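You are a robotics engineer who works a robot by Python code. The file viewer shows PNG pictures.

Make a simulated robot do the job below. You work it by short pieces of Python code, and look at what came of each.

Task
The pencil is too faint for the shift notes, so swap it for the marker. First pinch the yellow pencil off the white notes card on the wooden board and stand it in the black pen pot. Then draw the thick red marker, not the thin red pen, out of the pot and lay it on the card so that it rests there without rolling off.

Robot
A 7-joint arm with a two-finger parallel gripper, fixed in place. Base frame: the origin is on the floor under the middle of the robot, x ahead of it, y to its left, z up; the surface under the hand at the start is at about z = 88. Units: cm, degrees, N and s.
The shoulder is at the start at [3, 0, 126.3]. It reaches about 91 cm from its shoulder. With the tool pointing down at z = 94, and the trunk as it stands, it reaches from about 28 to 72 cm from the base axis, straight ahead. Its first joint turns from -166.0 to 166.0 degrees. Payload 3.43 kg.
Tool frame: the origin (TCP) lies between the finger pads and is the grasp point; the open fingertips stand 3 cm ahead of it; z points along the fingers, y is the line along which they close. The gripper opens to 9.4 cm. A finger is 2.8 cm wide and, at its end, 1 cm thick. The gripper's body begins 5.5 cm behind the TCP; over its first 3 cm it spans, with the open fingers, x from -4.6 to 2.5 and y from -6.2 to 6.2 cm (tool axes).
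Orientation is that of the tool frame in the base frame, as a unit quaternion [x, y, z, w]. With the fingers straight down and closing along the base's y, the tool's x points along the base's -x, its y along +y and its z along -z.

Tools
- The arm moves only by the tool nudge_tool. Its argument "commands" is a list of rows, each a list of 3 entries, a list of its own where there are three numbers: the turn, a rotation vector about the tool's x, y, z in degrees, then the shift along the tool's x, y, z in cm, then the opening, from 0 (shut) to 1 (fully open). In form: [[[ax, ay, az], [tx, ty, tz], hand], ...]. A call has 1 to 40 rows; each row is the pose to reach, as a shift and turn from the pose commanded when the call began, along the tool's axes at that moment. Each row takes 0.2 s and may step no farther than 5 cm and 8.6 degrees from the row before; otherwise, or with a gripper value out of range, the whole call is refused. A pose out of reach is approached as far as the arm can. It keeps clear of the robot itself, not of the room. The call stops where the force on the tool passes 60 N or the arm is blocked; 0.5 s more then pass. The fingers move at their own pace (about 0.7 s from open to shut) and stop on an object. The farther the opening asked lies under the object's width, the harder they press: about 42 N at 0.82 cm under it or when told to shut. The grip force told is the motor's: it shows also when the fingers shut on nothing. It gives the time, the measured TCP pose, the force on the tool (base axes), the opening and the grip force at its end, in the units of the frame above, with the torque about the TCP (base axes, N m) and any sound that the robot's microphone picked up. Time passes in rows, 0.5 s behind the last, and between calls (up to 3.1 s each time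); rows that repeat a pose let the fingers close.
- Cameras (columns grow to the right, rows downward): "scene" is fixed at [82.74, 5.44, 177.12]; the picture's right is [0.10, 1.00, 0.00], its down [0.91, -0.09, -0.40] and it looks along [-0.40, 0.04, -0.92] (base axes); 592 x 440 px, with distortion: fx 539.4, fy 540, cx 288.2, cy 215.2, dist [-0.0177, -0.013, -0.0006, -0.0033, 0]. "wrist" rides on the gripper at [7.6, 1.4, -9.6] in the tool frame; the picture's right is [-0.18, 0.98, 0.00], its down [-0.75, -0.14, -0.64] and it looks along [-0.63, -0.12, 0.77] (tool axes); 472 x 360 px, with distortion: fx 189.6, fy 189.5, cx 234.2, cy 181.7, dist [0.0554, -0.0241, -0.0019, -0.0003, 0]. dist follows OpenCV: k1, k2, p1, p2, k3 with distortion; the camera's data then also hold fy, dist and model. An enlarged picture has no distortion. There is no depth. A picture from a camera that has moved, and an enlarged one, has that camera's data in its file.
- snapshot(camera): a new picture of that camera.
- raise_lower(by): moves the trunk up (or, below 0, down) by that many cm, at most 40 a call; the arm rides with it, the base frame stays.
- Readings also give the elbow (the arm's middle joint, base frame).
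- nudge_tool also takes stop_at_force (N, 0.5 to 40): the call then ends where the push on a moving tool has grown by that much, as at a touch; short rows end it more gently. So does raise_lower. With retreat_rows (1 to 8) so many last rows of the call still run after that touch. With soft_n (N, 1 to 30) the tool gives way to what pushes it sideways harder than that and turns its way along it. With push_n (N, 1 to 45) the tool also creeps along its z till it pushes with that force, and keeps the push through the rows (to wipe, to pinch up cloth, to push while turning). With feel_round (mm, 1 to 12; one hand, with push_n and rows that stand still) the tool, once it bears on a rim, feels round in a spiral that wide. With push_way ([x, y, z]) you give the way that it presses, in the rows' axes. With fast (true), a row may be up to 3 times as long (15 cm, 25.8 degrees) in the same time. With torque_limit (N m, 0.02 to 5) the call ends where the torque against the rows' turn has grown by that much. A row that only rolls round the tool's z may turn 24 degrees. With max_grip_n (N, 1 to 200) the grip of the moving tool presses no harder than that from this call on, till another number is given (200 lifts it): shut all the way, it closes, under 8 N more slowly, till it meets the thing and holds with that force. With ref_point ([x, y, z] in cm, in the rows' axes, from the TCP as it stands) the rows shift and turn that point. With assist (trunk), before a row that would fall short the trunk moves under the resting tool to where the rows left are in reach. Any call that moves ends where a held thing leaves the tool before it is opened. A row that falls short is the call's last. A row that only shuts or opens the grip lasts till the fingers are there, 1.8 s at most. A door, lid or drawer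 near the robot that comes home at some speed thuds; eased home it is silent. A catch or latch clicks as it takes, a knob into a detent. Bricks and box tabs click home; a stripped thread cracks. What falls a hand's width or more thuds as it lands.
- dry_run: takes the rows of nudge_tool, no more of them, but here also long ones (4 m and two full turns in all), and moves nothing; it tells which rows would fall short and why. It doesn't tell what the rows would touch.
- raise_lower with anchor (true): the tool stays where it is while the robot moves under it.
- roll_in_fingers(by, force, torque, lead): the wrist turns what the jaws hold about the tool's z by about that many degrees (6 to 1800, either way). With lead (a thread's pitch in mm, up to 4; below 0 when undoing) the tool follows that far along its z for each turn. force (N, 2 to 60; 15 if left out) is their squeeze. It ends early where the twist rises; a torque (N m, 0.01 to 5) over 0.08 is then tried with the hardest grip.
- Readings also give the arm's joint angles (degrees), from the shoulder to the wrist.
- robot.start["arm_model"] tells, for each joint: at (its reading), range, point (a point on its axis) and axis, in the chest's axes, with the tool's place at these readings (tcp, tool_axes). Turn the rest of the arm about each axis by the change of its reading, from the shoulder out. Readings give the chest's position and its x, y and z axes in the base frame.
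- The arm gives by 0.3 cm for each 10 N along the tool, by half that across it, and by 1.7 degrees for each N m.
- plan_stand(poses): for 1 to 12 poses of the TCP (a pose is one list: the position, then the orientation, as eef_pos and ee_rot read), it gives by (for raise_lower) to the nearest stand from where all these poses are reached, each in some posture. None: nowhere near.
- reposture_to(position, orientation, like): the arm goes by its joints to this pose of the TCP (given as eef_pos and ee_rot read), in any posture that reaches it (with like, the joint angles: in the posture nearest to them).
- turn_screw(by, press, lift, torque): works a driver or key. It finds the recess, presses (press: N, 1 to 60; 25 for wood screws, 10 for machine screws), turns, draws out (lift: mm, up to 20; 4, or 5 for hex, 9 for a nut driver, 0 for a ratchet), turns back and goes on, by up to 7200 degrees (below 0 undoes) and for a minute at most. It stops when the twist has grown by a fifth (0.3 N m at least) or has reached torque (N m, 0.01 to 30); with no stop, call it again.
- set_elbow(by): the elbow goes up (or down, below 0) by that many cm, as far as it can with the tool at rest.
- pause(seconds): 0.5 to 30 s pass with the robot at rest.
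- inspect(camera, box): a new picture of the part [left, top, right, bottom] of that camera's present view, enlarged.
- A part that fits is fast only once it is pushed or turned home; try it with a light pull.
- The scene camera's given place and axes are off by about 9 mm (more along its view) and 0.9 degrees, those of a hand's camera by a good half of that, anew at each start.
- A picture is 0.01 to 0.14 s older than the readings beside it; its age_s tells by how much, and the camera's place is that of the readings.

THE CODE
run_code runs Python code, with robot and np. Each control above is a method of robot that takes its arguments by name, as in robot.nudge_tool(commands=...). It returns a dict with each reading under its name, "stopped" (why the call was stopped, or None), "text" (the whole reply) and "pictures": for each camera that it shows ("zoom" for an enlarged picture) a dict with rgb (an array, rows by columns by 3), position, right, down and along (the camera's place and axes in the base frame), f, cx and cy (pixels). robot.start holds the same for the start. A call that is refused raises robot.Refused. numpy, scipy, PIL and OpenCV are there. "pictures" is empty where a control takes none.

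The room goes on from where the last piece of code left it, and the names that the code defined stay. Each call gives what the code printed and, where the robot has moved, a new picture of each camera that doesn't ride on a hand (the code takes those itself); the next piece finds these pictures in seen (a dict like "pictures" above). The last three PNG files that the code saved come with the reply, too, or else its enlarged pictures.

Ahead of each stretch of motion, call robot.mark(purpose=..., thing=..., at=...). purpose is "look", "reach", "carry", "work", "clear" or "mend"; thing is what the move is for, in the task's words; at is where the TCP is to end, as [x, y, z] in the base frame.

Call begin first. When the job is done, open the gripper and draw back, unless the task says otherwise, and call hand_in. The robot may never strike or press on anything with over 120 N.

Request:
begin()

```text
The code runs in /workdir/runs/start0.
t: 0.0
eef_pos: [51.7, 5.0, 119.0]
ee_rot: [-0.001, 1.0, 0.0, -0.001]
force: [-1.1, 0.0, -0.5]
ft_torque: [-0.01, 0.01, -0.01]
finger_gap: 9.37
grip_force: 0.1
joint angles: [-7.6, 27.3, -2.3, 100.0, 1.4, 52.7, 4.7]
elbow: [22.82, 2.63, 157.12]
trunk travel left (down, up): [-27.3, 31.7]
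chest position: [0.03, 0.09, 126.23]
chest axes: [[1.0, -0.0002, -0.0002], [0.0002, 1.0, 0.0], [0.0002, 0.0, 1.0]]
at 0 s; pictures: scene
```

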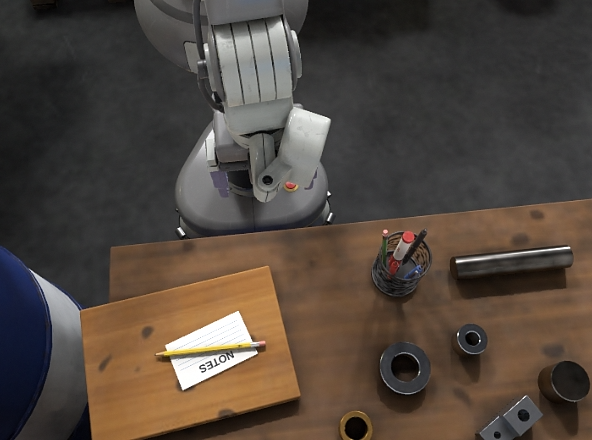

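```python
from PIL import Image
import json
print({k:v for k,v in robot.start.items() if k not in('pictures',)})
def save(p,name,scale=1):
    im=Image.fromarray(np.asarray(p['rgb']).astype(np.uint8))
    if scale!=1: im=im.resize((int(im.width*scale),int(im.height*scale)),Image.LANCZOS)
    im.save(name)
def meta(p): return {k:v for k,v in p.items() if k!='rgb'}
S0=robot.start['pictures']['scene']; print(meta(S0))
r=robot.inspect(camera='scene',box=[350,215,450,305]); Zpot=r['pictures']['zoom']; print(meta(Zpot),Zpot['rgb'].shape); save(Zpot,'zpot.png')
r=robot.inspect(camera='scene',box=[140,295,290,405]); Zcard=r['pictures']['zoom']; print(meta(Zcard),Zcard['rgb'].shape); save(Zcard,'zcard.png')
r=robot.snapshot(camera='wrist'); W0=r['pictures']['wrist']; print(meta(W0)); save(W0,'w0.png',2)
```

```text
{'stopped': None, 'text': 't: 0.0\neef_pos: [51.7, 5.0, 119.0]\nee_rot: [-0.001, 1.0, 0.0, -0.001]\nforce: [-1.1, 0.0, -0.5]\nft_torque: [-0.01, 0.01, -0.01]\nfinger_gap: 9.37\ngrip_force: 0.1\njoint angles: [-7.6, 27.3, -2.3, 100.0, 1.4, 52.7, 4.7]\nelbow: [22.82, 2.63, 157.12]\ntrunk travel left (down, up): [-27.3, 31.7]\nchest position: [0.03, 0.09, 126.23]\nchest axes: [[1.0, -0.0002, -0.0002], [0.0002, 1.0, 0.0], [0.0002, 0.0, 1.0]]', 't': 0.0, 'eef_pos': [51.7, 5.0, 119.0], 'ee_rot': [-0.001, 1.0, 0.0, -0.001], 'force': [-1.1, 0.0, -0.5], 'ft_torque': [-0.01, 0.01, -0.01], 'finger_gap': 9.37, 'grip_force': 0.1, 'joint angles': [-7.6, 27.3, -2.3, 100.0, 1.4, 52.7, 4.7], 'elbow': [22.82, 2.63, 157.12], 'trunk travel left (down, up)': [-27.3, 31.7], 'chest position': [0.03, 0.09, 126.23], 'chest axes': [[1.0, -0.0002, -0.0002], [0.0002, 1.0, 0.0], [0.0002, 0.0, 1.0]], 'arm_model': {'at': [-7.59, 27.33, -2.29, 100.04, 1.35, 52.65, 4.74], 'range': [[-164.0, 164.0], [-84.0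, 118.0], [-147.0, 147.0], [2.0, 147.0], [-164.0, 164.0], [-115.0, 115.0], [-172.0, 172.0]], 'point': [[2.97, 0.0, -16.54], [2.97, 0.0, 0.02], [7.94, 0.66, 9.73], [22.85, 2.5, 30.64], [33.63, 3.48, 27.11], [51.74, 4.99, 13.25], [51.74, 4.99, 6.25]], 'axis': [[0.0002, 0.0, -1.0], [-0.1321, 0.9912, 0.0], [0.4549, 0.0607, 0.8885], [-0.0969, 0.9951, -0.0183], [0.7924, 0.0659, -0.6064], [-0.0826, 0.9966, 0.0004], [0.0003, 0.0004, -1.0]], 'slides': [False, False, False, False, False, False, False], 'tcp': [51.74, 5.0, -7.25], 'tool_axes': [[-1.0, 0.0, -0.0003], [0.0, 1.0, 0.0004], [0.0003, 0.0004, -1.0]]}}
{'position': array([ 82.74,   5.44, 177.12]), 'right': array([0.0953, 0.9955, 0.    ]), 'down': array([ 0.9127, -0.0874, -0.3992]), 'along': array([-0.3973,  0.038 , -0.9169]), 'f': 539.4, 'cx': 288.2, 'cy': 215.2, 'fy': 540.0, 'dist': array([-0.0177, -0.013 , -0.0006, -0.0033,  0.    ]), 'model': 'radial', 'age_s': 0.045}
{'position': array([ 82.74,   5.44, 177.12]), 'right': array([0.0953, 0.9955, 0.    ]), 'down': array([ 0.9127, -0.0874, -0.3992]), 'along': array([-0.3973,  0.038 , -0.9169]), 'f': 2651.0, 'cx': -256.0, 'cy': 0.7, 'age_s': 0.045} (444, 592, 3)
{'position': array([ 82.74,   5.44, 177.12]), 'right': array([0.0953, 0.9955, 0.    ]), 'down': array([ 0.9127, -0.0874, -0.3992]), 'along': array([-0.3973,  0.038 , -0.9169]), 'f': 2124.8, 'cx': 583.9, 'cy': -309.7, 'age_s': 0.045} (444, 592, 3)
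{'position': array([ 44.29,   6.34, 128.56]), 'right': array([1.849e-01, 9.828e-01, 6.000e-04]), 'down': array([ 0.7531, -0.1421,  0.6424]), 'along': array([ 0.6313, -0.1184, -0.7664]), 'f': 189.6, 'cx': 234.2, 'cy': 181.7, 'fy': 189.5, 'dist': array([ 0.0554, -0.0241, -0.0019, -0.0003,  0.    ]), 'model': 'radial', 'age_s': 0.017}
at 0 s; pictures: zpot.png, zcard.png, w0.png
```

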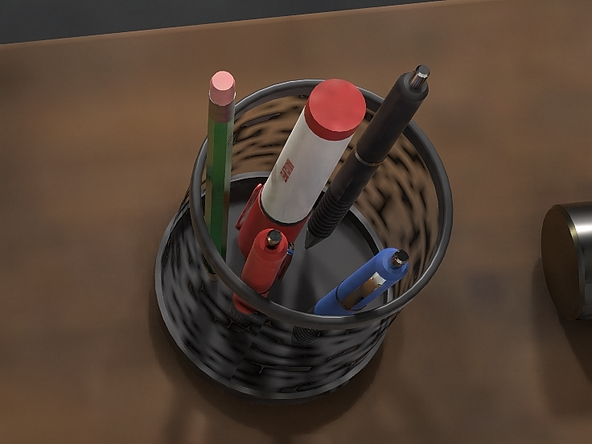

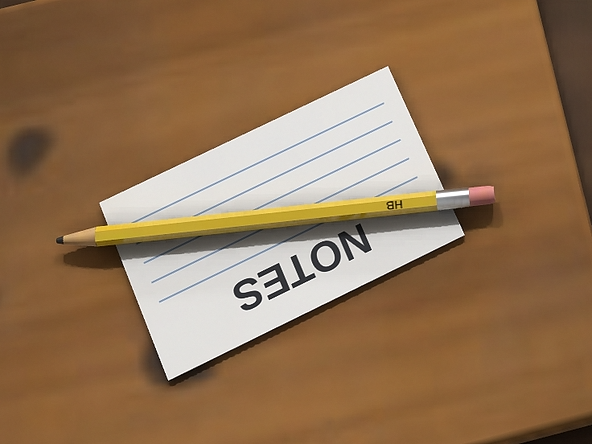

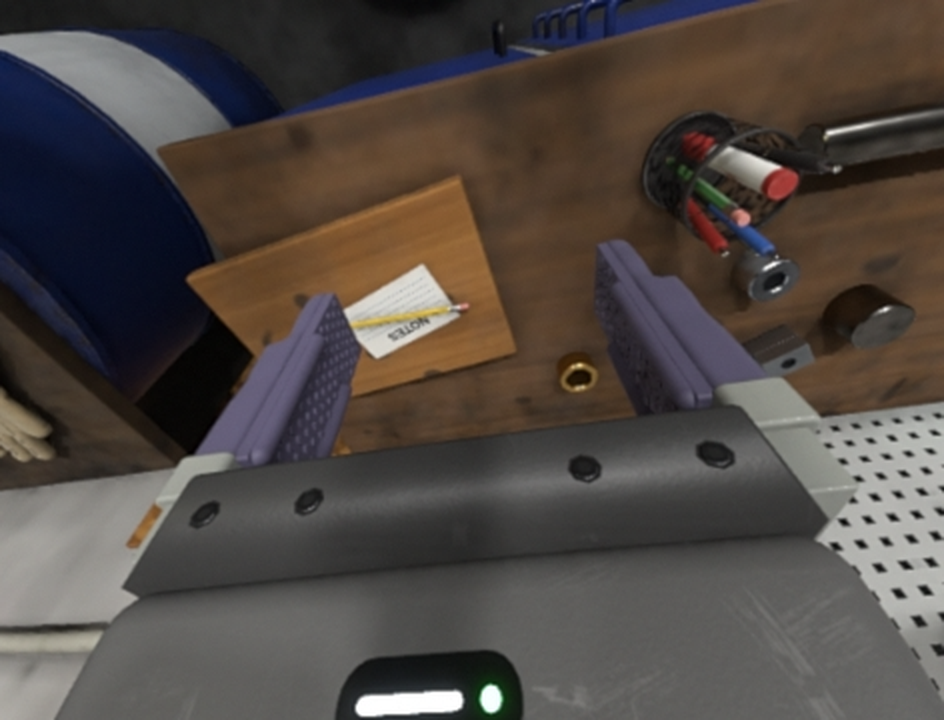

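```python
r=robot.inspect(camera='wrist',box=[315,45,425,135]); WZpot=r['pictures']['zoom']; print(meta(WZpot),WZpot['rgb'].shape); save(WZpot,'wzpot.png',2)
r=robot.inspect(camera='wrist',box=[160,115,250,190]); WZcard=r['pictures']['zoom']; print(meta(WZcard),WZcard['rgb'].shape); save(WZcard,'wzcard.png',2)
save(S0,'s0.png',2)
```

```text
{'position': array([ 44.29,   6.34, 128.56]), 'right': array([1.849e-01, 9.828e-01, 6.000e-04]), 'down': array([ 0.7531, -0.1421,  0.6424]), 'along': array([ 0.6313, -0.1184, -0.7664]), 'f': 771.1, 'cx': -300.2, 'cy': 539.9, 'age_s': 0.017} (357, 472, 3)
{'position': array([ 44.29,   6.34, 128.56]), 'right': array([1.849e-01, 9.828e-01, 6.000e-04]), 'down': array([ 0.7531, -0.1421,  0.6424]), 'along': array([ 0.6313, -0.1184, -0.7664]), 'f': 909.7, 'cx': 374.6, 'cy': 317.2, 'age_s': 0.017} (357, 472, 3)
at 0 s; pictures: wzpot.png, wzcard.png, s0.png
```

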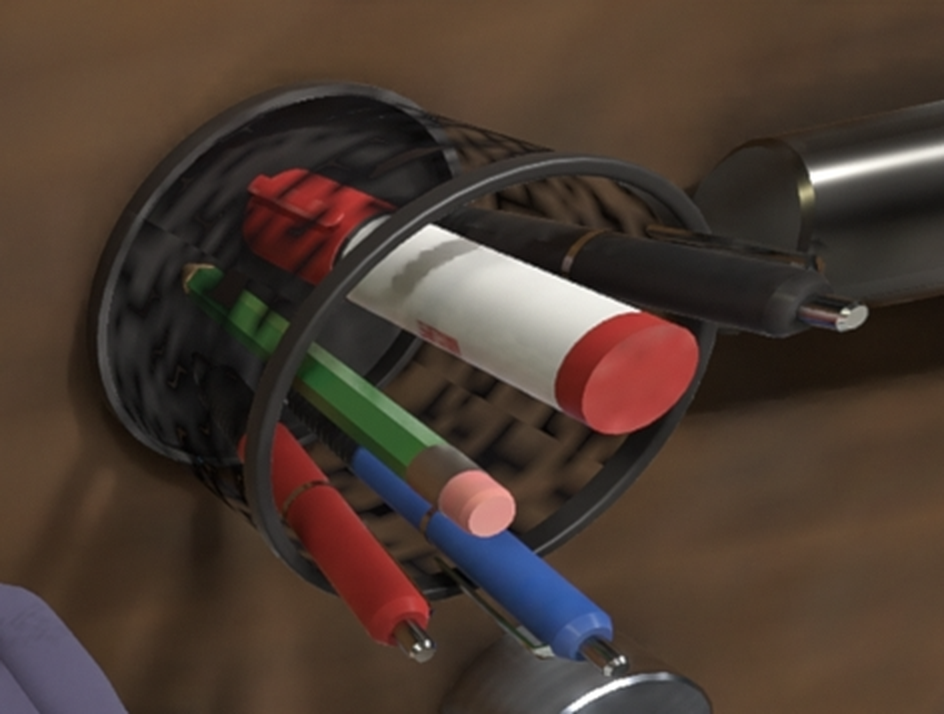

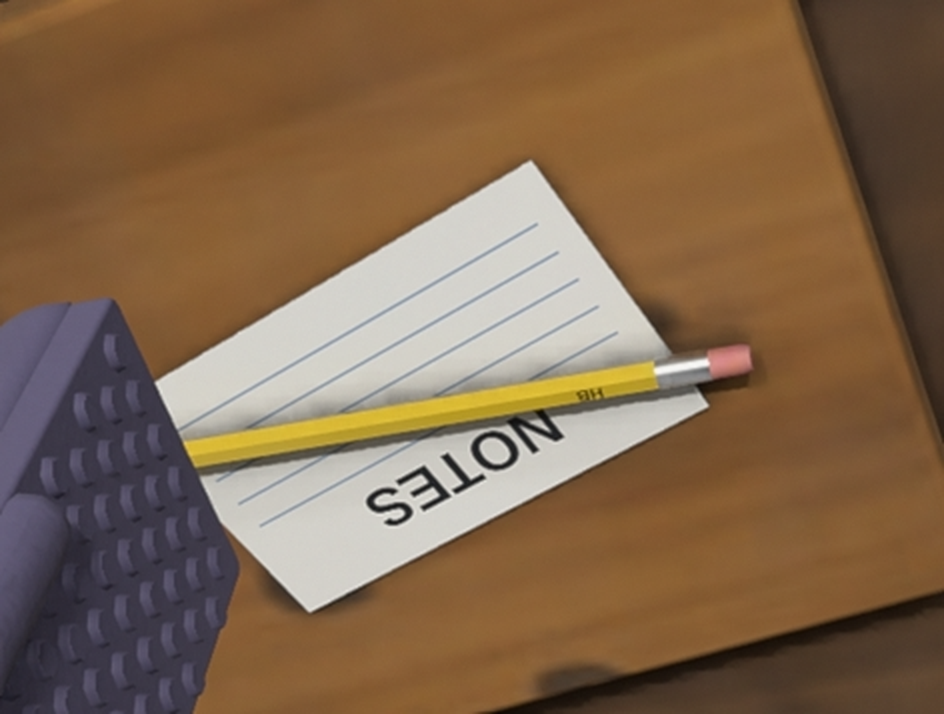

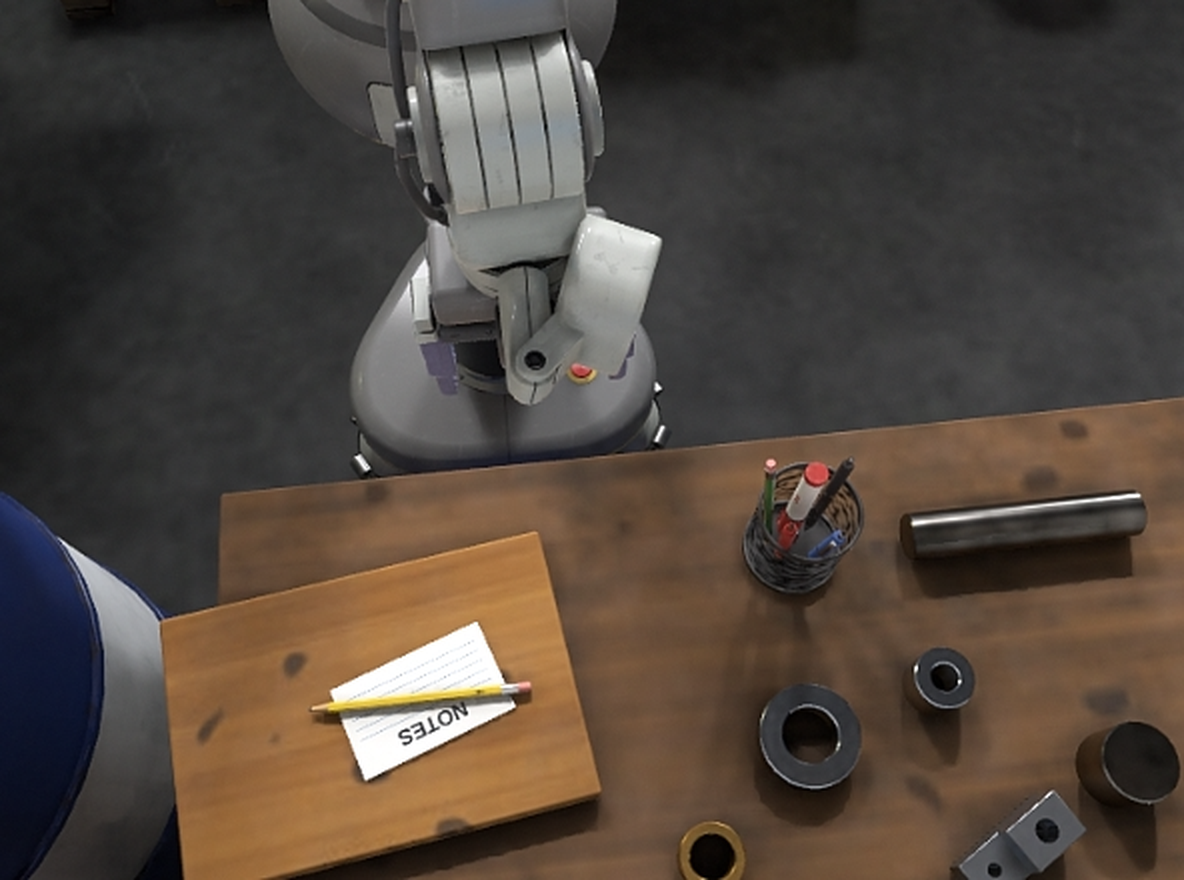

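```python
import cv2
from scipy.spatial.transform import Rotation as Rot
np.set_printoptions(precision=2,suppress=True)
def ray(p,uv):
    u,v=uv
    if 'dist' in p and p.get('dist') is not None:
        K=np.array([[p['f'],0,p['cx']],[0,p.get('fy',p['f']),p['cy']],[0,0,1]])
        x,y=cv2.undistortPoints(np.array([[[u,v]]],float),K,np.array(p['dist'],float))[0,0]
    else:
        x=(u-p['cx'])/p['f']; y=(v-p['cy'])/p['f']
    d=x*np.array(p['right'])+y*np.array(p['down'])+np.array(p['along'])
    return np.array(p['position'],float),d/np.linalg.norm(d)
def tri(rays):
    A=np.zeros((3,3));b=np.zeros(3)
    for o,d in rays:
        M=np.eye(3)-np.outer(d,d);A+=M;b+=M@o
    X=np.linalg.solve(A,b)
    return X,[float(np.linalg.norm(np.cross(X-o,d))) for o,d in rays]
def onz(p,uv,z):
    o,d=ray(p,uv);return o+d*(z-o[2])/d[2]
def proj(p,X):
    v=np.array(X,float)-p['position']
    x=v@p['right']/(v@p['along']);y=v@p['down']/(v@p['along'])
    if p.get('dist') is not None:
        k1,k2,p1,p2,k3=p['dist'];r2=x*x+y*y;c=1+k1*r2+k2*r2*r2+k3*r2**3
        x,y=x*c+2*p1*x*y+p2*(r2+2*x*x),y*c+p1*(r2+2*y*y)+2*p2*x*y
    return np.array([p['f']*x+p['cx'],p.get('fy',p['f'])*y+p['cy']])
h=lambda u,v,s=2:((u+.5)/s-.5,(v+.5)/s-.5)
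M={'A':(Zcard,(388,67),WZcard,h(531,160)),'B':(Zcard,(464,237),WZcard,h(709,406)),'C':(Zcard,(168,380),WZcard,h(310,612)),
'eraser':(Zcard,(495,195),WZcard,h(751,358)),
'marker':(Zpot,(337,105),WZpot,h(640,373)),'green':(Zpot,(222,81),WZpot,h(490,511)),'black':(Zpot,(423,71),WZpot,h(853,317)),
'red':(Zpot,(274,238),WZpot,h(422,650)),'blue':(Zpot,(402,257),WZpot,h(615,665)),
'board1':(S0,h(537,532),W0,h(459,176)),'board2':(S0,h(599,793),W0,h(515,350)),'board3':(S0,h(161,620),W0,h(187,273)),'tab':(S0,h(222,494),W0,h(158,150)),}
for k,(p,a,q,b) in M.items():
    X,e=tri([ray(p,a),ray(q,b)]);print(k,X,np.array(e))
```

```text
A [61.18 -1.21 90.5 ] [0.58 0.58]
B [68.37  1.4  90.33] [0.59 0.59]
C [ 72.66 -10.43  90.6 ] [0.57 0.57]
eraser [66.93  2.75 90.8 ] [0.61 0.61]
marker [ 55.36  25.91 101.2 ] [0.52 0.52]
green [ 55.59  21.69 104.9 ] [0.49 0.49]
black [ 54.79  28.55 101.85] [0.53 0.53]
red [ 59.55  23.06 101.87] [0.51 0.51]
blue [ 60.54  26.72 101.82] [0.55 0.55]
board1 [53.7   4.23 89.47] [0.58 0.58]
board2 [75.35  7.27 89.42] [0.63 0.63]
board3 [ 58.14 -26.96  89.71] [0.49 0.49]
tab [ 47.17 -22.53  88.75] [0.39 0.39]
at 0 s; pictures: none, as the robot has not moved
```

```python
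def zoom(cam,box,name=None,s=2):
    p=robot.inspect(camera=cam,box=box)['pictures']['zoom']
    if name: save(p,name,s)
    return p
WFl=zoom('wrist',[90,135,220,240],'wfl.png')
WFr=zoom('wrist',[270,110,400,215],'wfr.png')
SF=zoom('scene',[195,120,345,215],'sf.png')
for p in (WFl,WFr,SF): print(p['f'],p['cx'],p['cy'])
```

```text
646.9 500.3 158.6
650.0 -101.8 243.2
2127.2 367.2 409.9
at 0 s; pictures: wfl.png, wfr.png, sf.png
```

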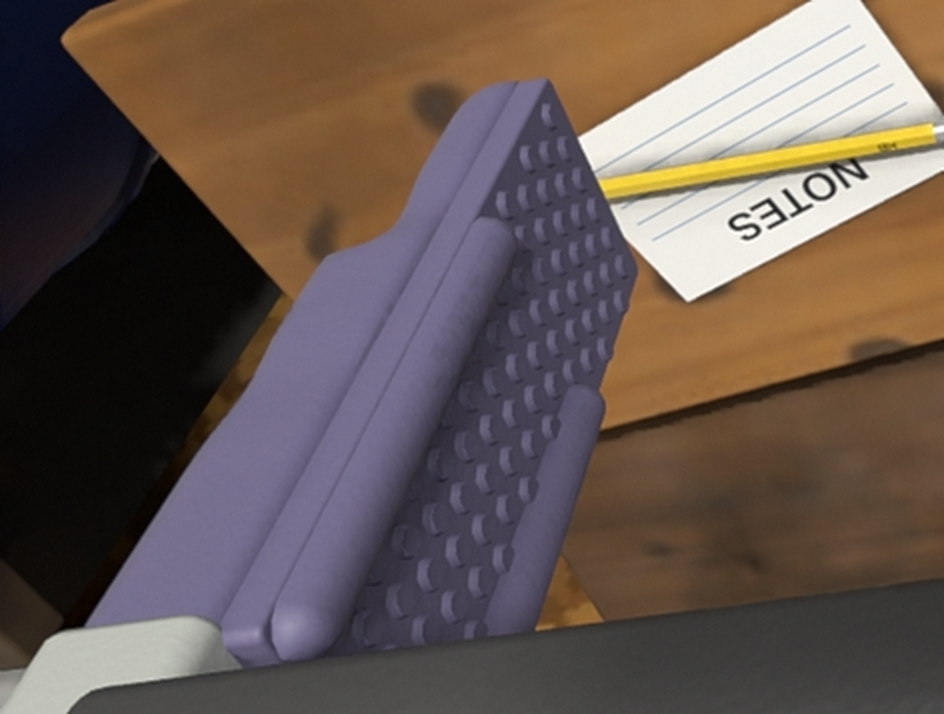

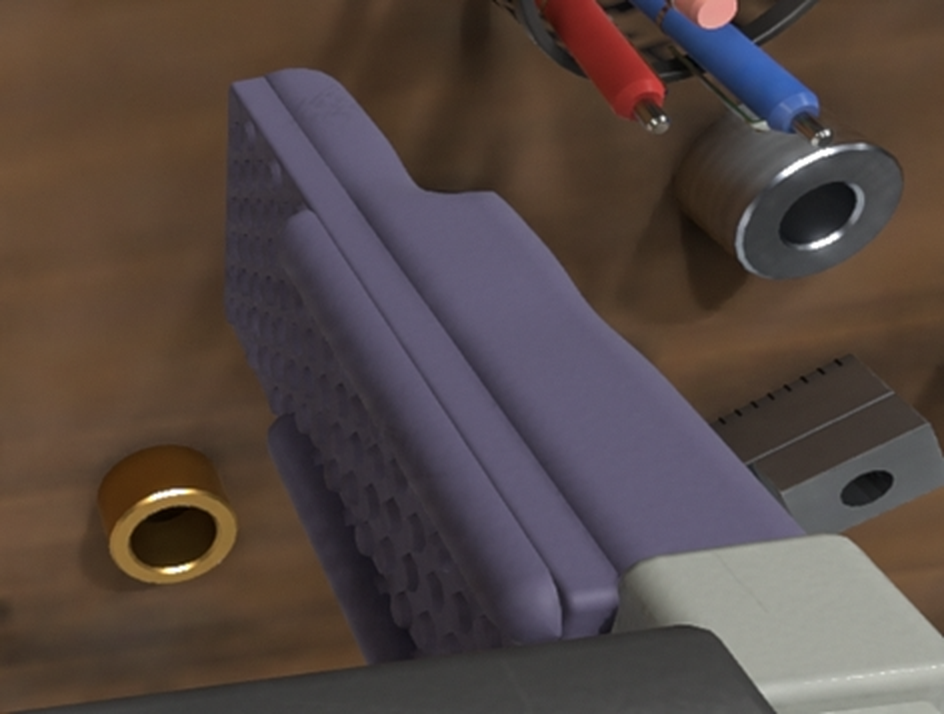

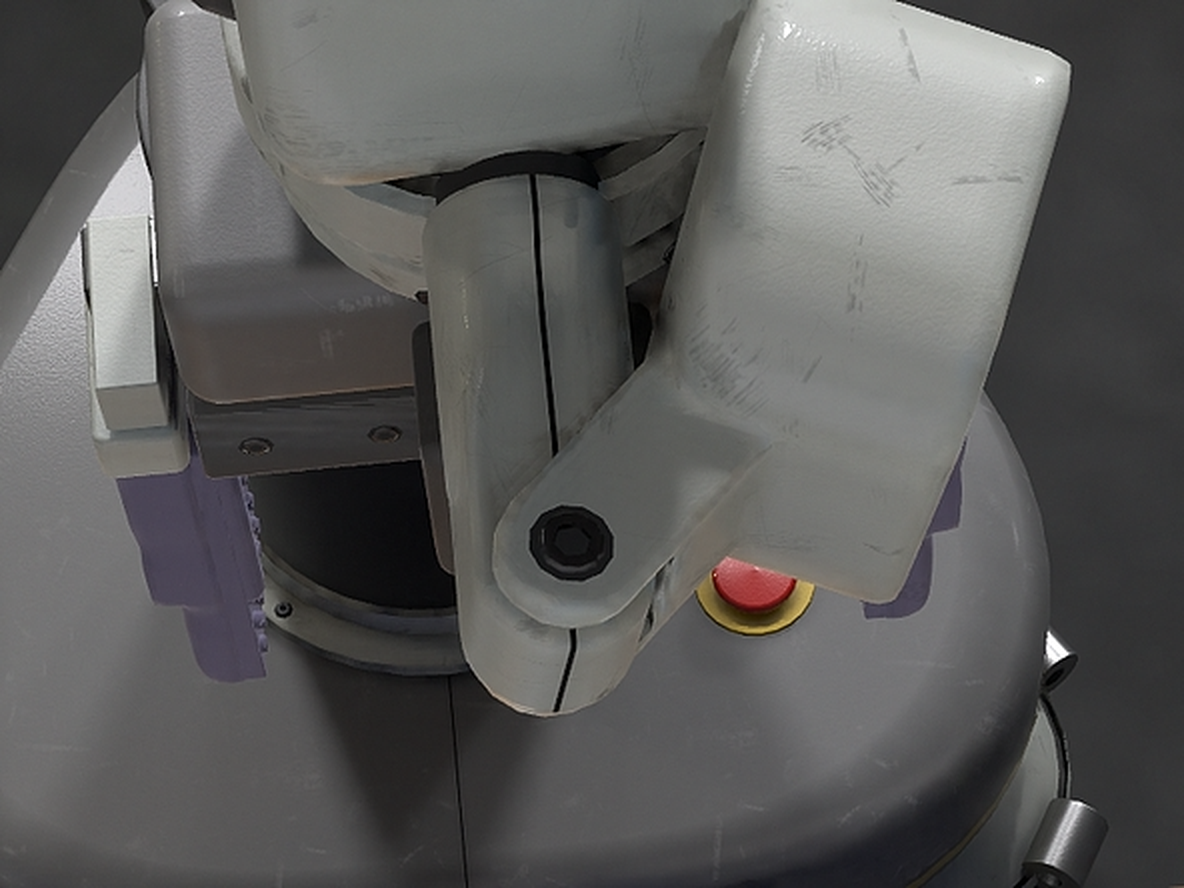

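```python
P0=np.array([51.74,5.0,119.0]);R0=Rot.from_quat(robot.start['ee_rot']).as_matrix()
print(R0)
def T2B(v,P=P0,R=R0): return P+R@np.array(v,float)
for nm,p,v,uv in [('L+',WFl,(1.4,-4.75,3),h(548,79)),('L-',WFl,(-1.4,-4.75,3),h(637,268)),('R+',WFr,(1.4,4.75,3),h(232,84)),('R-',WFr,(-1.4,4.75,3),h(226,318)),
   ('sL-',SF,(-1.4,-4.75,3),h(265,677)),('sR-',SF,(-1.4,4.75,3),h(864,618))]:
    o,d=ray(p,uv); X=T2B(v)
    print(nm,proj(p,X),uv,'on z',R0.T@(onz(p,uv,116)-P0))
```

```text
[[-1. -0. -0.]
 [-0.  1. -0.]
 [ 0.  0. -1.]]
L+ [277.64  37.96] (273.75, 39.25) on z [ 1.39 -4.85  3.  ]
L- [323.62 136.77] (318.25, 133.75) on z [-1.28 -4.85  3.  ]
R+ [120.53  43.35] (115.75, 41.75) on z [1.45 4.66 3.  ]
R- [116.9  159.67] (112.75, 158.75) on z [-1.35  4.66  3.  ]
sL- [115.97 341.96] (132.25, 338.25) on z [-1.33 -4.23  3.  ]
sR- [413.23 315.8 ] (431.75, 308.75) on z [-1.22  5.36  3.  ]
at 0 s; pictures: none, as the robot has not moved
```

```python
SB=zoom('scene',[70,255,315,440],'sb.png')
WB=zoom('wrist',[85,70,270,205],'wb.png')
SP2=zoom('scene',[362,222,442,302],'sp2.png')
for p in (SB,WB,SP2): print(p['f'],p['cx'],p['cy'])
```

```text
1286.9 524.3 -95.0
493.6 378.9 290.8
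2980.6 -335.5 -37.5
at 0 s; pictures: sb.png, wb.png, sp2.png
```

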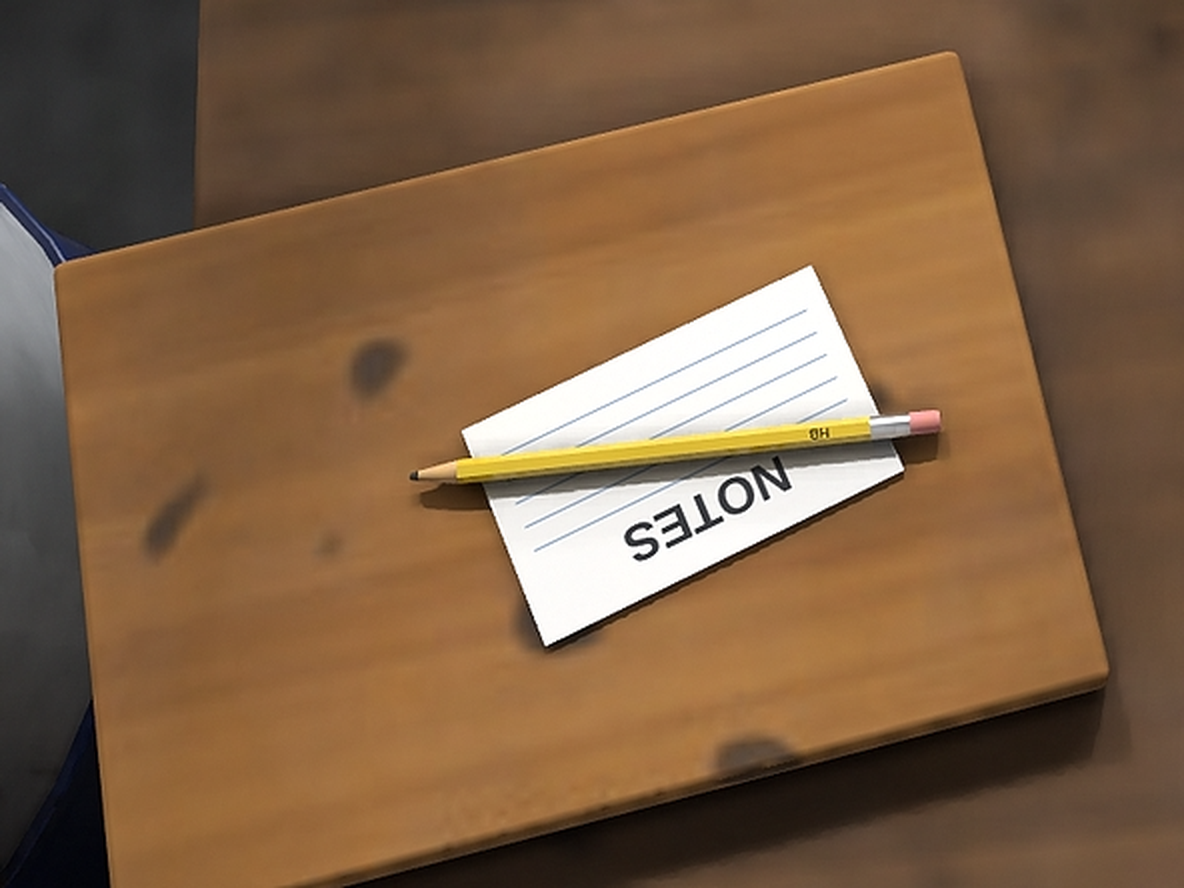

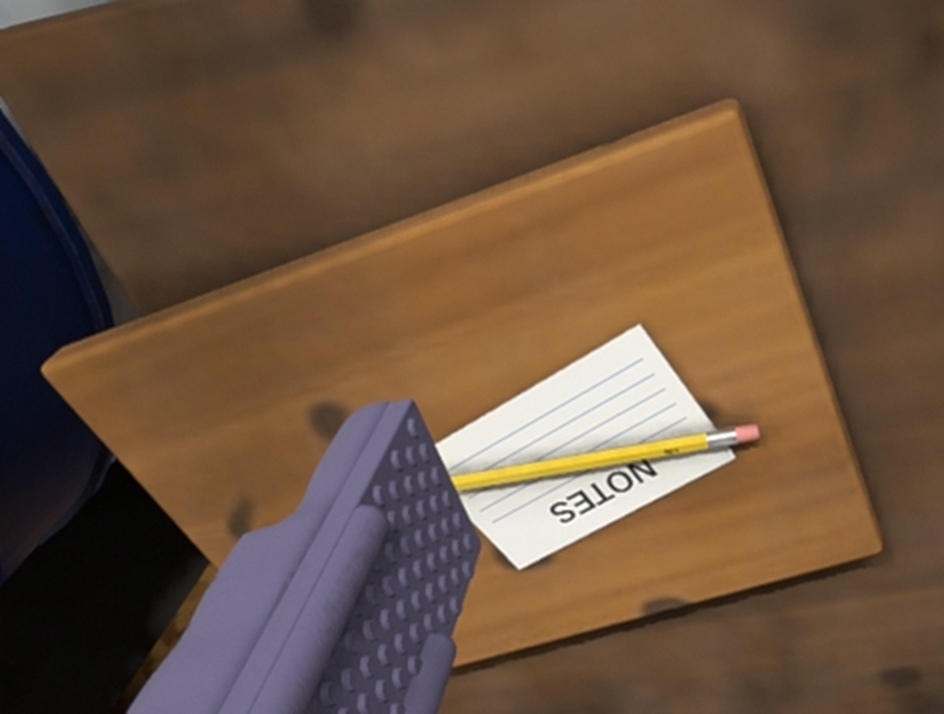

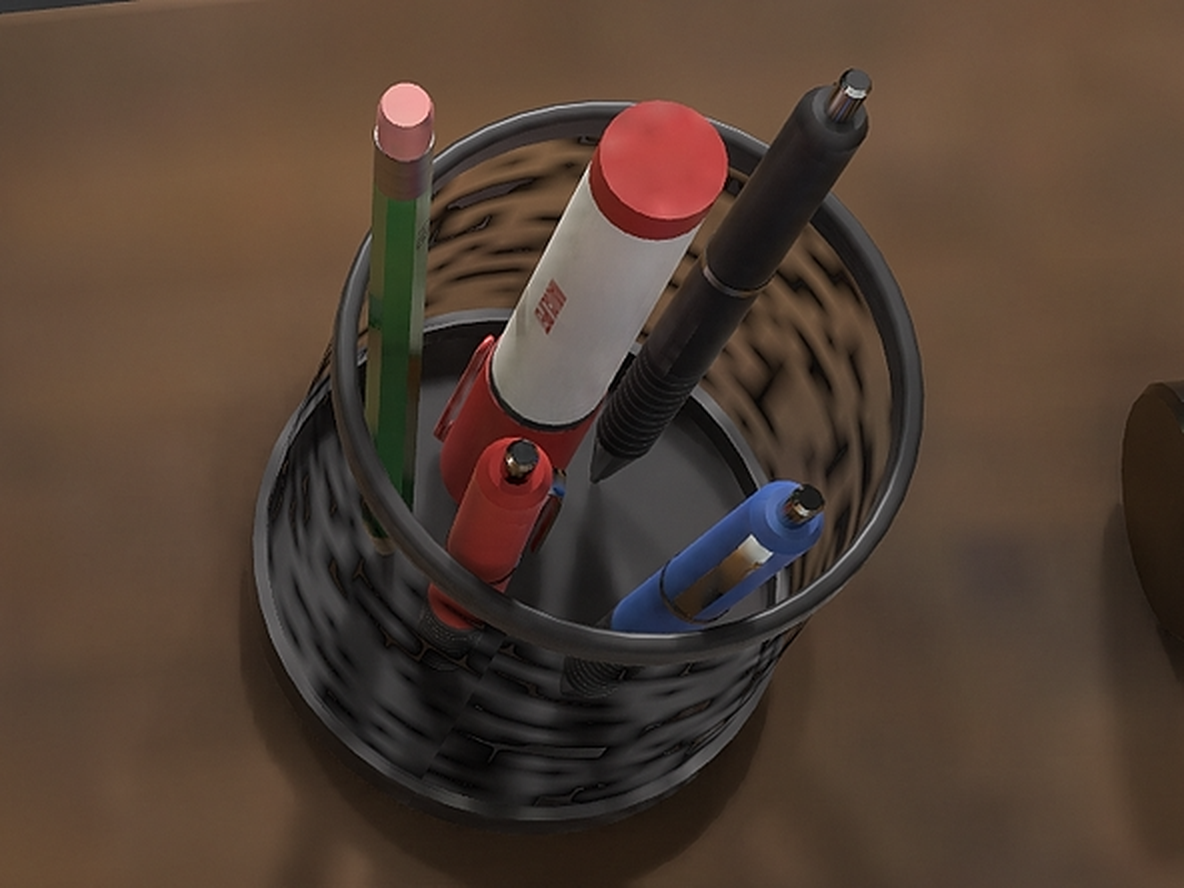

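```python
from scipy.optimize import least_squares
CAL=np.zeros(12)
def isscene(p): return abs(p['position'][2]-177.12)<0.01 and abs(p['position'][0]-82.74)<0.01
def cor(p,c=None):
    c=CAL if c is None else c
    c=c[:6] if isscene(p) else c[6:]
    B=np.array([p['right'],p['down'],p['along']],float).T
    q=dict(p);B2=B@Rot.from_rotvec(np.radians(c[:3])).as_matrix()
    q['position']=np.array(p['position'])+B@c[3:];q['right'],q['down'],q['along']=B2.T
    return q
OBS={'A':[(Zcard,(388,67)),(WZcard,h(531,160)),(SB,h(811,265))],
'B':[(Zcard,(464,237)),(WZcard,h(709,406)),(SB,h(904,471))],
'C':[(Zcard,(168,380)),(WZcard,h(310,612)),(SB,h(545,646))],
'eraser':[(Zcard,(495,195)),(WZcard,h(751,358))],
'marker':[(SP2,h(663,160)),(WZpot,h(640,373))],'green':[(SP2,h(406,105)),(WZpot,h(491,511))],'black':[(SP2,h(856,81)),(WZpot,h(853,317))],
'red':[(SP2,h(521,453)),(WZpot,h(422,650))],'blue':[(SP2,h(808,497)),(WZpot,h(615,665))],
'board1':[(SB,h(955,54)),(WB,h(737,108))],'board2':[(SB,h(1107,671)),(WB,h(880,549))],'board3':[(SB,h(56,267)),(WB,h(43,371))],
'knot':[(SB,h(375,367)),(WFl,h(440,103))]}
WT={'board1':3,'board2':3,'board3':3,'knot':5}
KNOWN=[(WFl,T2B((1.4,-4.75,3)),h(548,79)),(WFl,T2B((-1.4,-4.75,3)),h(637,268)),(WFr,T2B((1.4,4.75,3)),h(232,84)),(WFr,T2B((-1.4,4.75,3)),h(226,318)),
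(SF,T2B((-1.4,-4.75,3)),h(265,677)),(SF,T2B((-1.4,4.75,3)),h(864,618))]
def ba(verbose=True):
    global CAL,PT
    keys=list(OBS);x0=np.concatenate([CAL]+[tri([ray(cor(p),uv) for p,uv in OBS[k]])[0] for k in keys])
    sig=np.array([.52,.52,.52,.45,.45,.8,.3,.3,.3,.27,.27,.45])
    def f(x):
        c=x[:12];res=[c/sig]
        for i,k in enumerate(keys):
            X=x[12+3*i:15+3*i]
            for p,uv in OBS[k]:
                o,d=ray(cor(p,c),uv);res.append(np.cross(X-o,d)/(0.04*WT.get(k,1)))
        for p,X,uv in KNOWN:
            o,d=ray(cor(p,c),uv);res.append(np.cross(X-o,d)/0.08)
        return np.concatenate(res)
    s=least_squares(f,x0);CAL=s.x[:12];C=np.linalg.inv(s.jac.T@s.jac);sd=np.sqrt(np.diag(C))
    PT={k:s.x[12+3*i:15+3*i] for i,k in enumerate(keys)}
    if verbose:
        print('cal',CAL,'cost',s.cost)
        for i,k in enumerate(keys): print(k,PT[k],sd[12+3*i:15+3*i],np.array(tri([ray(cor(p),uv) for p,uv in OBS[k]])[1]))
ba()
zc=np.mean([PT[k][2] for k in 'ABC'])
print('D',onz(cor(Zcard),(100,203),zc),'tip',onz(cor(Zcard),(56,241),zc+.37),'er',onz(cor(Zcard),(495,195),zc+.37))
rimS=[h(*a) for a in [(600,108),(480,137),(365,262),(342,360),(365,470),(440,575),(540,630),(660,648),(780,622),(870,540),(912,400),(890,290),(830,200),(745,138)]]
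rimW=[h(*a) for a in [(560,163),(470,188),(390,235),(320,305),(275,385),(258,460),(270,530),(310,578),(560,525),(630,465),(708,340),(690,215),(630,172)]]
def fitcircle(views,x0):
    def f(x): return [np.linalg.norm(onz(cor(p),uv,x[2])[:2]-x[:2])-x[3] for p,L in views for uv in L]
    s=least_squares(f,x0);return s.x,np.std(s.fun)
print('rim',fitcircle([(SP2,rimS),(WZpot,rimW)],[57,25,97,4]))
botS=[h(*a) for a in [(300,420),(260,530),(285,650),(350,735),(440,790),(560,814),(660,790),(740,720),(470,315)]]
botW=[h(*a) for a in [(330,90),(240,118),(160,190),(110,270),(97,350),(115,420),(160,455),(410,108)]]
print('bot',fitcircle([(SP2,botS),(WZpot,botW)],[57,25,89,4]))
```

```text
cal [-0.08 -0.55  0.5   0.04  0.08  0.43 -0.02  0.24  0.09  0.04  0.02 -0.02] cost 4.637319822865543
A [61.23 -1.58 90.37] [0.13 0.13 0.35] [0.04 0.02 0.03]
B [68.4   1.04 90.34] [0.17 0.13 0.36] [0.03 0.01 0.03]
C [ 72.72 -10.83  90.5 ] [0.21 0.19 0.38] [0.   0.02 0.01]
eraser [66.98  2.39 90.77] [0.16 0.12 0.35] [0.02 0.02]
marker [ 55.43  25.34 101.55] [0.11 0.17 0.23] [0.02 0.02]
green [ 55.65  21.23 105.16] [0.1  0.13 0.18] [0. 0.]
black [ 54.85  27.91 102.27] [0.12 0.18 0.23] [0. 0.]
red [ 59.53  22.54 102.21] [0.12 0.15 0.21] [0. 0.]
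blue [ 60.51  26.13 102.17] [0.13 0.17 0.22] [0.02 0.02]
board1 [53.98  3.94 89.62] [0.14 0.14 0.48] [0.03 0.03]
board2 [75.24  6.99 89.92] [0.24 0.17 0.43] [0.03 0.03]
board3 [ 58.61 -27.27  90.25] [0.19 0.34 0.46] [0.01 0.01]
knot [ 63.12 -16.39  90.1 ] [0.22 0.3  0.55] [0.04 0.04]
D [ 65.62 -13.43  90.4 ] tip [ 67.01 -15.11  90.77] er [66.98  2.41 90.77]
rim (array([57.03, 25.34, 97.3 ,  3.98]), np.float64(0.05827351820058604))
bot (array([57.08, 25.26, 88.82,  4.02]), np.float64(0.07990753379698427))
at 0 s; pictures: none, as the robot has not moved
```

```python
def axis(views):
    ns=[]
    for p,a,b in views:
        n=np.cross(ray(cor(p),a)[1],ray(cor(p),b)[1]);ns.append(n/np.linalg.norm(n))
    d=np.linalg.svd(np.array(ns))[2][-1]
    return d*np.sign(d[2])
AX={'marker':[(SP2,h(663,160),h(550,375)),(WZpot,h(640,373),h(280,215))],
'green':[(SP2,h(406,105),h(388,540)),(WZpot,h(491,511),h(200,277))],
'black':[(SP2,h(856,81),h(594,482)),(WZpot,h(853,317),h(582,250))],
'red':[(SP2,h(521,453),h(452,630)),(WZpot,h(422,650),h(262,440))],
'blue':[(SP2,h(808,497),h(592,670)),(WZpot,h(615,665),h(358,460))]}
RAD={'marker':.9,'green':.38,'black':.52,'red':.52,'blue':.52}
PENS={}
for k,v in AX.items():
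    d=axis(v);t=PT[k];PENS[k]=(t,d)
    print(k,'top',t,'dir',d,'rim',t+d*(97.3-t[2])/d[2],'bottom',t+d*(88.4-t[2])/d[2])
print('marker dia',128/2/SP2['f']*((PT['marker']-SP2['position'])@SP2['along']))
print('black tip',onz(cor(SP2),h(594,482),88.4))
try:
    import matplotlib; print('mpl ok')
except Exception as e: print(e)
def topview(extra=[],name='top.png'):
    im=np.full((800,800,3),255,np.uint8);s=50
    px=lambda X:(int(400+(X[1]-25.3)*s),int(400+(X[0]-57.05)*s))
    cv2.circle(im,(400,400),int(3.85*s),(0,0,0),2)
    col={'marker':(255,0,150),'green':(0,160,0),'black':(0,0,0),'red':(255,0,0),'blue':(0,0,255),'yellow':(220,180,0)}
    for k,(t,d) in PENS.items():
        for z,w in((88.4,1),(97.3,2),(t[2],4)):
            cv2.circle(im,px(t+d*(z-t[2])/d[2]),int(RAD[k]*s),col[k],w)
        cv2.line(im,px(t),px(t+d*(88.4-t[2])/d[2]),col[k],1)
    for poly in extra: cv2.polylines(im,[np.array([px(X) for X in poly])],True,(120,80,200),1)
    Image.fromarray(im).save(name)
topview()
```

```text
marker top [ 55.43  25.34 101.55] dir [-0.01  0.01  1.  ] rim [55.48 25.31 97.3 ] bottom [55.59 25.26 88.4 ]
green top [ 55.65  21.23 105.16] dir [-0.05 -0.13  0.99] rim [56.02 22.26 97.3 ] bottom [56.43 23.41 88.4 ]
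black top [ 54.85  27.91 102.27] dir [-0.05  0.06  1.  ] rim [55.08 27.6  97.3 ] bottom [55.49 27.03 88.4 ]
red top [ 59.53  22.54 102.21] dir [ 0.08 -0.09  0.99] rim [59.15 23.   97.3 ] bottom [58.47 23.84 88.4 ]
blue top [ 60.51  26.13 102.17] dir [0.09 0.05 0.99] rim [60.08 25.87 97.3 ] bottom [59.28 25.38 88.4 ]
marker dia 1.7370559410594544
black tip [55.83 26.73 88.4 ]
No module named 'matplotlib'
at 0 s; pictures: top.png
```

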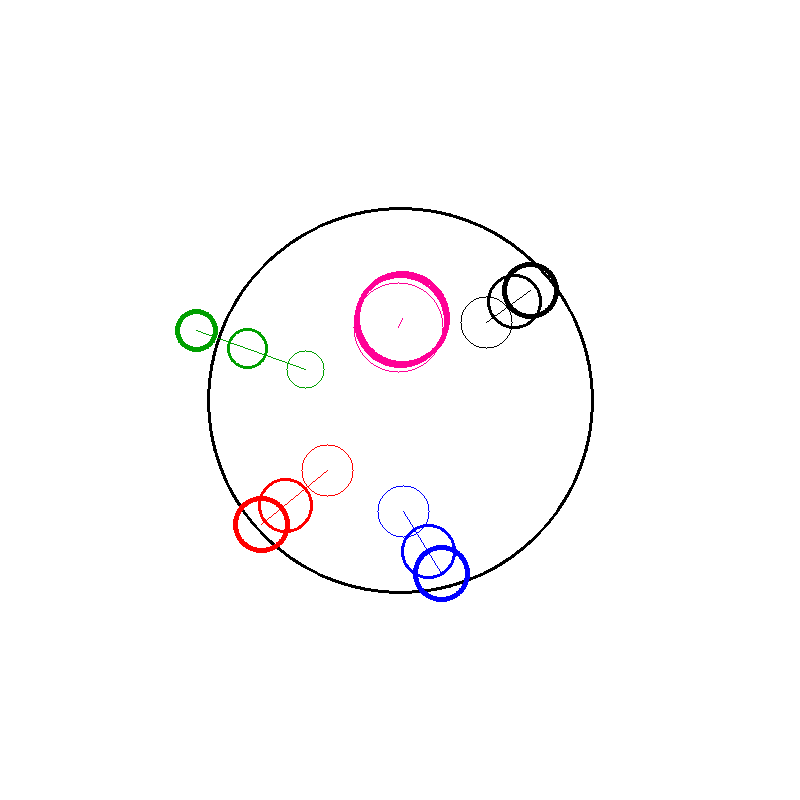

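```python
from scipy.spatial.transform import Slerp
from scipy.interpolate import CubicSpline, PchipInterpolator
CMD=[P0.copy(),R0.copy(),1.0]
def ori(tilt,yaw=0):
    # closing along base x; tilt>0: fingers point to +y
    t=np.radians(tilt);z=np.array([0,np.sin(t),-np.cos(t)]);y=np.array([1.,0,0])
    return Rot.from_euler('z',yaw,degrees=True).as_matrix()@np.array([np.cross(y,z),y,z]).T
def rows(poses):
    P,R,_=CMD
    return [[np.degrees(Rot.from_matrix(R.T@r).as_rotvec()).tolist(),(R.T@(np.array(p)-P)).tolist(),float(g)] for p,r,g in poses]
CORNER=np.array([1.4,0,3.])
def at_corner(c,R): return np.array(c,float)-R@CORNER
Rg=ori(-40);Rp=ori(40,-10);Rm=ori(45,5);Rl=ori(-45,20)
plan=[(at_corner([67,0,96],Rg),Rg,.3),(at_corner([67,-.6,90.45],Rg),Rg,.3),(at_corner([66,2,100],Rg),Rg,0),(at_corner([62,16,114],ori(0)),ori(0),0),
(at_corner([58.3,30,115],Rp),Rp,0),(at_corner([58.3,29.8,103],Rp),Rp,0),(at_corner([56,26,108],Rm),Rm,.3),(at_corner([55.4,26.1,100.2],Rm),Rm,.3),(at_corner([55.4,26.1,118],Rm),Rm,.3),
(at_corner([62,10,112],ori(0,10)),ori(0,10),0),(at_corner([65,-1,90.5],Rl),Rl,0)]
print(robot.dry_run(commands=rows(plan))['text'])
print(robot.plan_stand(poses=[list(map(float,p))+Rot.from_matrix(r).as_quat().tolist() for p,r,g in plan])['text'])
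```

```text
every row is in reach
by: -10.0
at 0 s; pictures: scene
```

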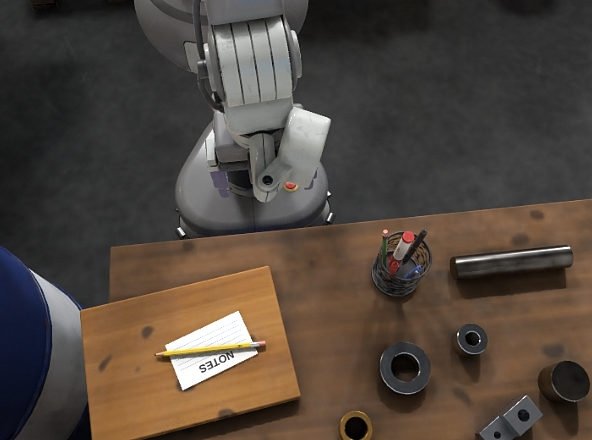

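```python
for p,r,g in plan:
    print(p,robot.plan_stand(poses=[list(map(float,p))+Rot.from_matrix(r).as_quat().tolist()])['text'],np.linalg.norm(p-20.5*r[:,2]-[3,0,126.25]))
def path(way,vs=3.5,va=7.0,ease=True,nmin=2):
    # smooth path from the commanded pose through way points, in rows
    W=[tuple(CMD)]+list(way)
    Ps=np.array([w[0] for w in W],float);G=np.array([w[2] for w in W],float)
    Rs=Rot.from_matrix([w[1] for w in W])
    seg=[max(np.linalg.norm(Ps[i+1]-Ps[i])/vs,np.degrees((Rs[i].inv()*Rs[i+1]).magnitude())/va,1e-3) for i in range(len(W)-1)]
    T=np.r_[0,np.cumsum(seg)];fp=PchipInterpolator(T,Ps);fr=PchipInterpolator(T,(Rs[0].inv()*Rs).as_rotvec())
    n=max(nmin,int(np.ceil(T[-1]))+(2 if ease else 0))
    while True:
        w=np.ones(n)
        if ease and n>=4: w[0]=w[-1]=.35;w[1]=w[-2]=.7
        ts=np.cumsum(w)/w.sum()*T[-1]
        out=[(fp(t),(Rs[0]*Rot.from_rotvec(fr(t))).as_matrix(),float(np.interp(t,T,G))) for t in ts]
        A=[tuple(CMD)]+out
        ds=max(np.linalg.norm(A[i+1][0]-A[i][0]) for i in range(n));da=max(np.degrees(Rot.from_matrix(A[i][1].T@A[i+1][1]).magnitude()) for i in range(n))
        if ds<min(4.9,vs*1.35) and da<8.5: return out
        n+=1
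def go(poses,**kw):
    global LAST
    r=robot.nudge_tool(commands=rows(poses),**kw);LAST=r
    if r['stopped']: CMD[:]=[np.array(r['eef_pos'],float),Rot.from_quat(r['ee_rot']).as_matrix(),poses[-1][2]]
    else: CMD[:]=[np.array(poses[-1][0],float),poses[-1][1],poses[-1][2]]
    print(r['text']);print('cmd',CMD[0],Rot.from_matrix(CMD[1]).as_quat().round(3).tolist())
    return r
pre=at_corner([67,0.8,94.5],Rg)
pp=path([(pre,Rg,.3)])
print(len(pp),robot.dry_run(commands=rows(pp))['text'])
for p,r,g in pp[::2]: print(p,'cam',p+r@[7.6,1.4,-9.6],'wrist',p+r@[0,0,-20.5])
```

```text
[67.    0.86 99.2 ] by: -10.0 66.4958998920621
[67.    0.26 93.65] by: -10.0 67.54251205044352
[ 66.     2.86 103.2 ] by: 0.0 65.42210991262105
[ 62.   14.6 117. ] by: 10.0 61.81199317284632
[ 57.78  27.04 116.4 ] by: 0.0 54.657359937478766
[ 57.78  26.84 104.4 ] by: 0.0 54.63870852818452
[ 56.27  22.9  109.13] by: 0.0 55.249153722481296
[ 55.67  23.   101.33] by: 0.0 55.59539013502404
[ 55.67  23.   119.13] by: 0.0 55.10563252002336
[ 62.24   8.62 115.  ] by: 10.0 60.577508712939284
[64.61  0.06 93.61] by: -10.0 61.04305274866289
16 every row is in reach
[ 52.12   4.92 118.47] cam [ 44.46   6.72 127.96] wrist [ 51.89   5.2  138.97]
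[ 53.96   4.51 115.9 ] cam [ 46.21   8.32 124.7 ] wrist [ 52.56   6.3  136.28]
[ 56.12   4.04 112.88] cam [ 48.78  10.11 120.7 ] wrist [ 53.74   7.8  132.89]
[ 58.29   3.57 109.86] cam [ 51.89  11.67 116.59] wrist [ 55.39   9.43 129.29]
[ 60.45   3.09 106.84] cam [ 55.49  12.89 112.42] wrist [ 57.55  11.07 125.5 ]
[ 62.62   2.62 103.82] cam [ 59.5   13.68 108.27] wrist [ 60.21  12.58 121.57]
[ 64.78   2.14 100.8 ] cam [ 63.8   13.95 104.2 ] wrist [ 63.35  13.86 117.55]
[66.62  1.74 98.23] cam [ 67.61  13.74 100.84] wrist [ 66.35  14.7  114.11]
at 0 s; pictures: scene
```

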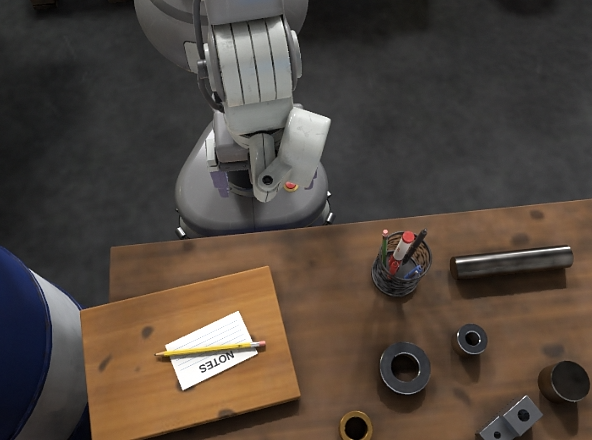

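```python
robot.mark(purpose='reach',thing='yellow pencil',at=at_corner([67,-.6,90.45],Rg).tolist())
go(pp)
W1=robot.snapshot(camera='wrist')['pictures']['wrist'];print(meta(W1));save(W1,'w1.png',2)
W1z=zoom('wrist',[150,95,310,245],'w1z.png')
```

```text
t: 3.9
eef_pos: [67.07, 1.65, 97.69]
ee_rot: [0.666, 0.662, -0.242, 0.242]
force: [0.3, -1.0, -0.7]
ft_torque: [0.0, -0.01, 0.0]
finger_gap: 2.98
grip_force: 0.1
joint angles: [-28.3, 84.0, -41.5, 47.7, 3.9, 65.1, 105.8]
elbow: [36.31, 15.08, 127.21]
joints allow a turn about the tool's z of: [80.0, -300.0]
trunk travel left (down, up): [-27.3, 31.7]
chest position: [0.04, 0.1, 126.23]
chest axes: [[1.0, 0.0, -0.0003], [0.0, 1.0, -0.0001], [0.0003, 0.0001, 1.0]]
cmd [67.    1.66 97.7 ] [0.664, 0.664, -0.242, 0.242]
{'position': array([ 68.63,  13.77, 100.16]), 'right': array([ 0.98, -0.15,  0.12]), 'down': array([-0.15, -0.16,  0.98]), 'along': array([-0.12, -0.98, -0.18]), 'f': 189.6, 'cx': 234.2, 'cy': 181.7, 'fy': 189.5, 'dist': array([ 0.06, -0.02, -0.  , -0.  ,  0.  ]), 'model': 'radial', 'age_s': 0.023}
at 4 s; pictures: scene, w1.png, w1z.png
```

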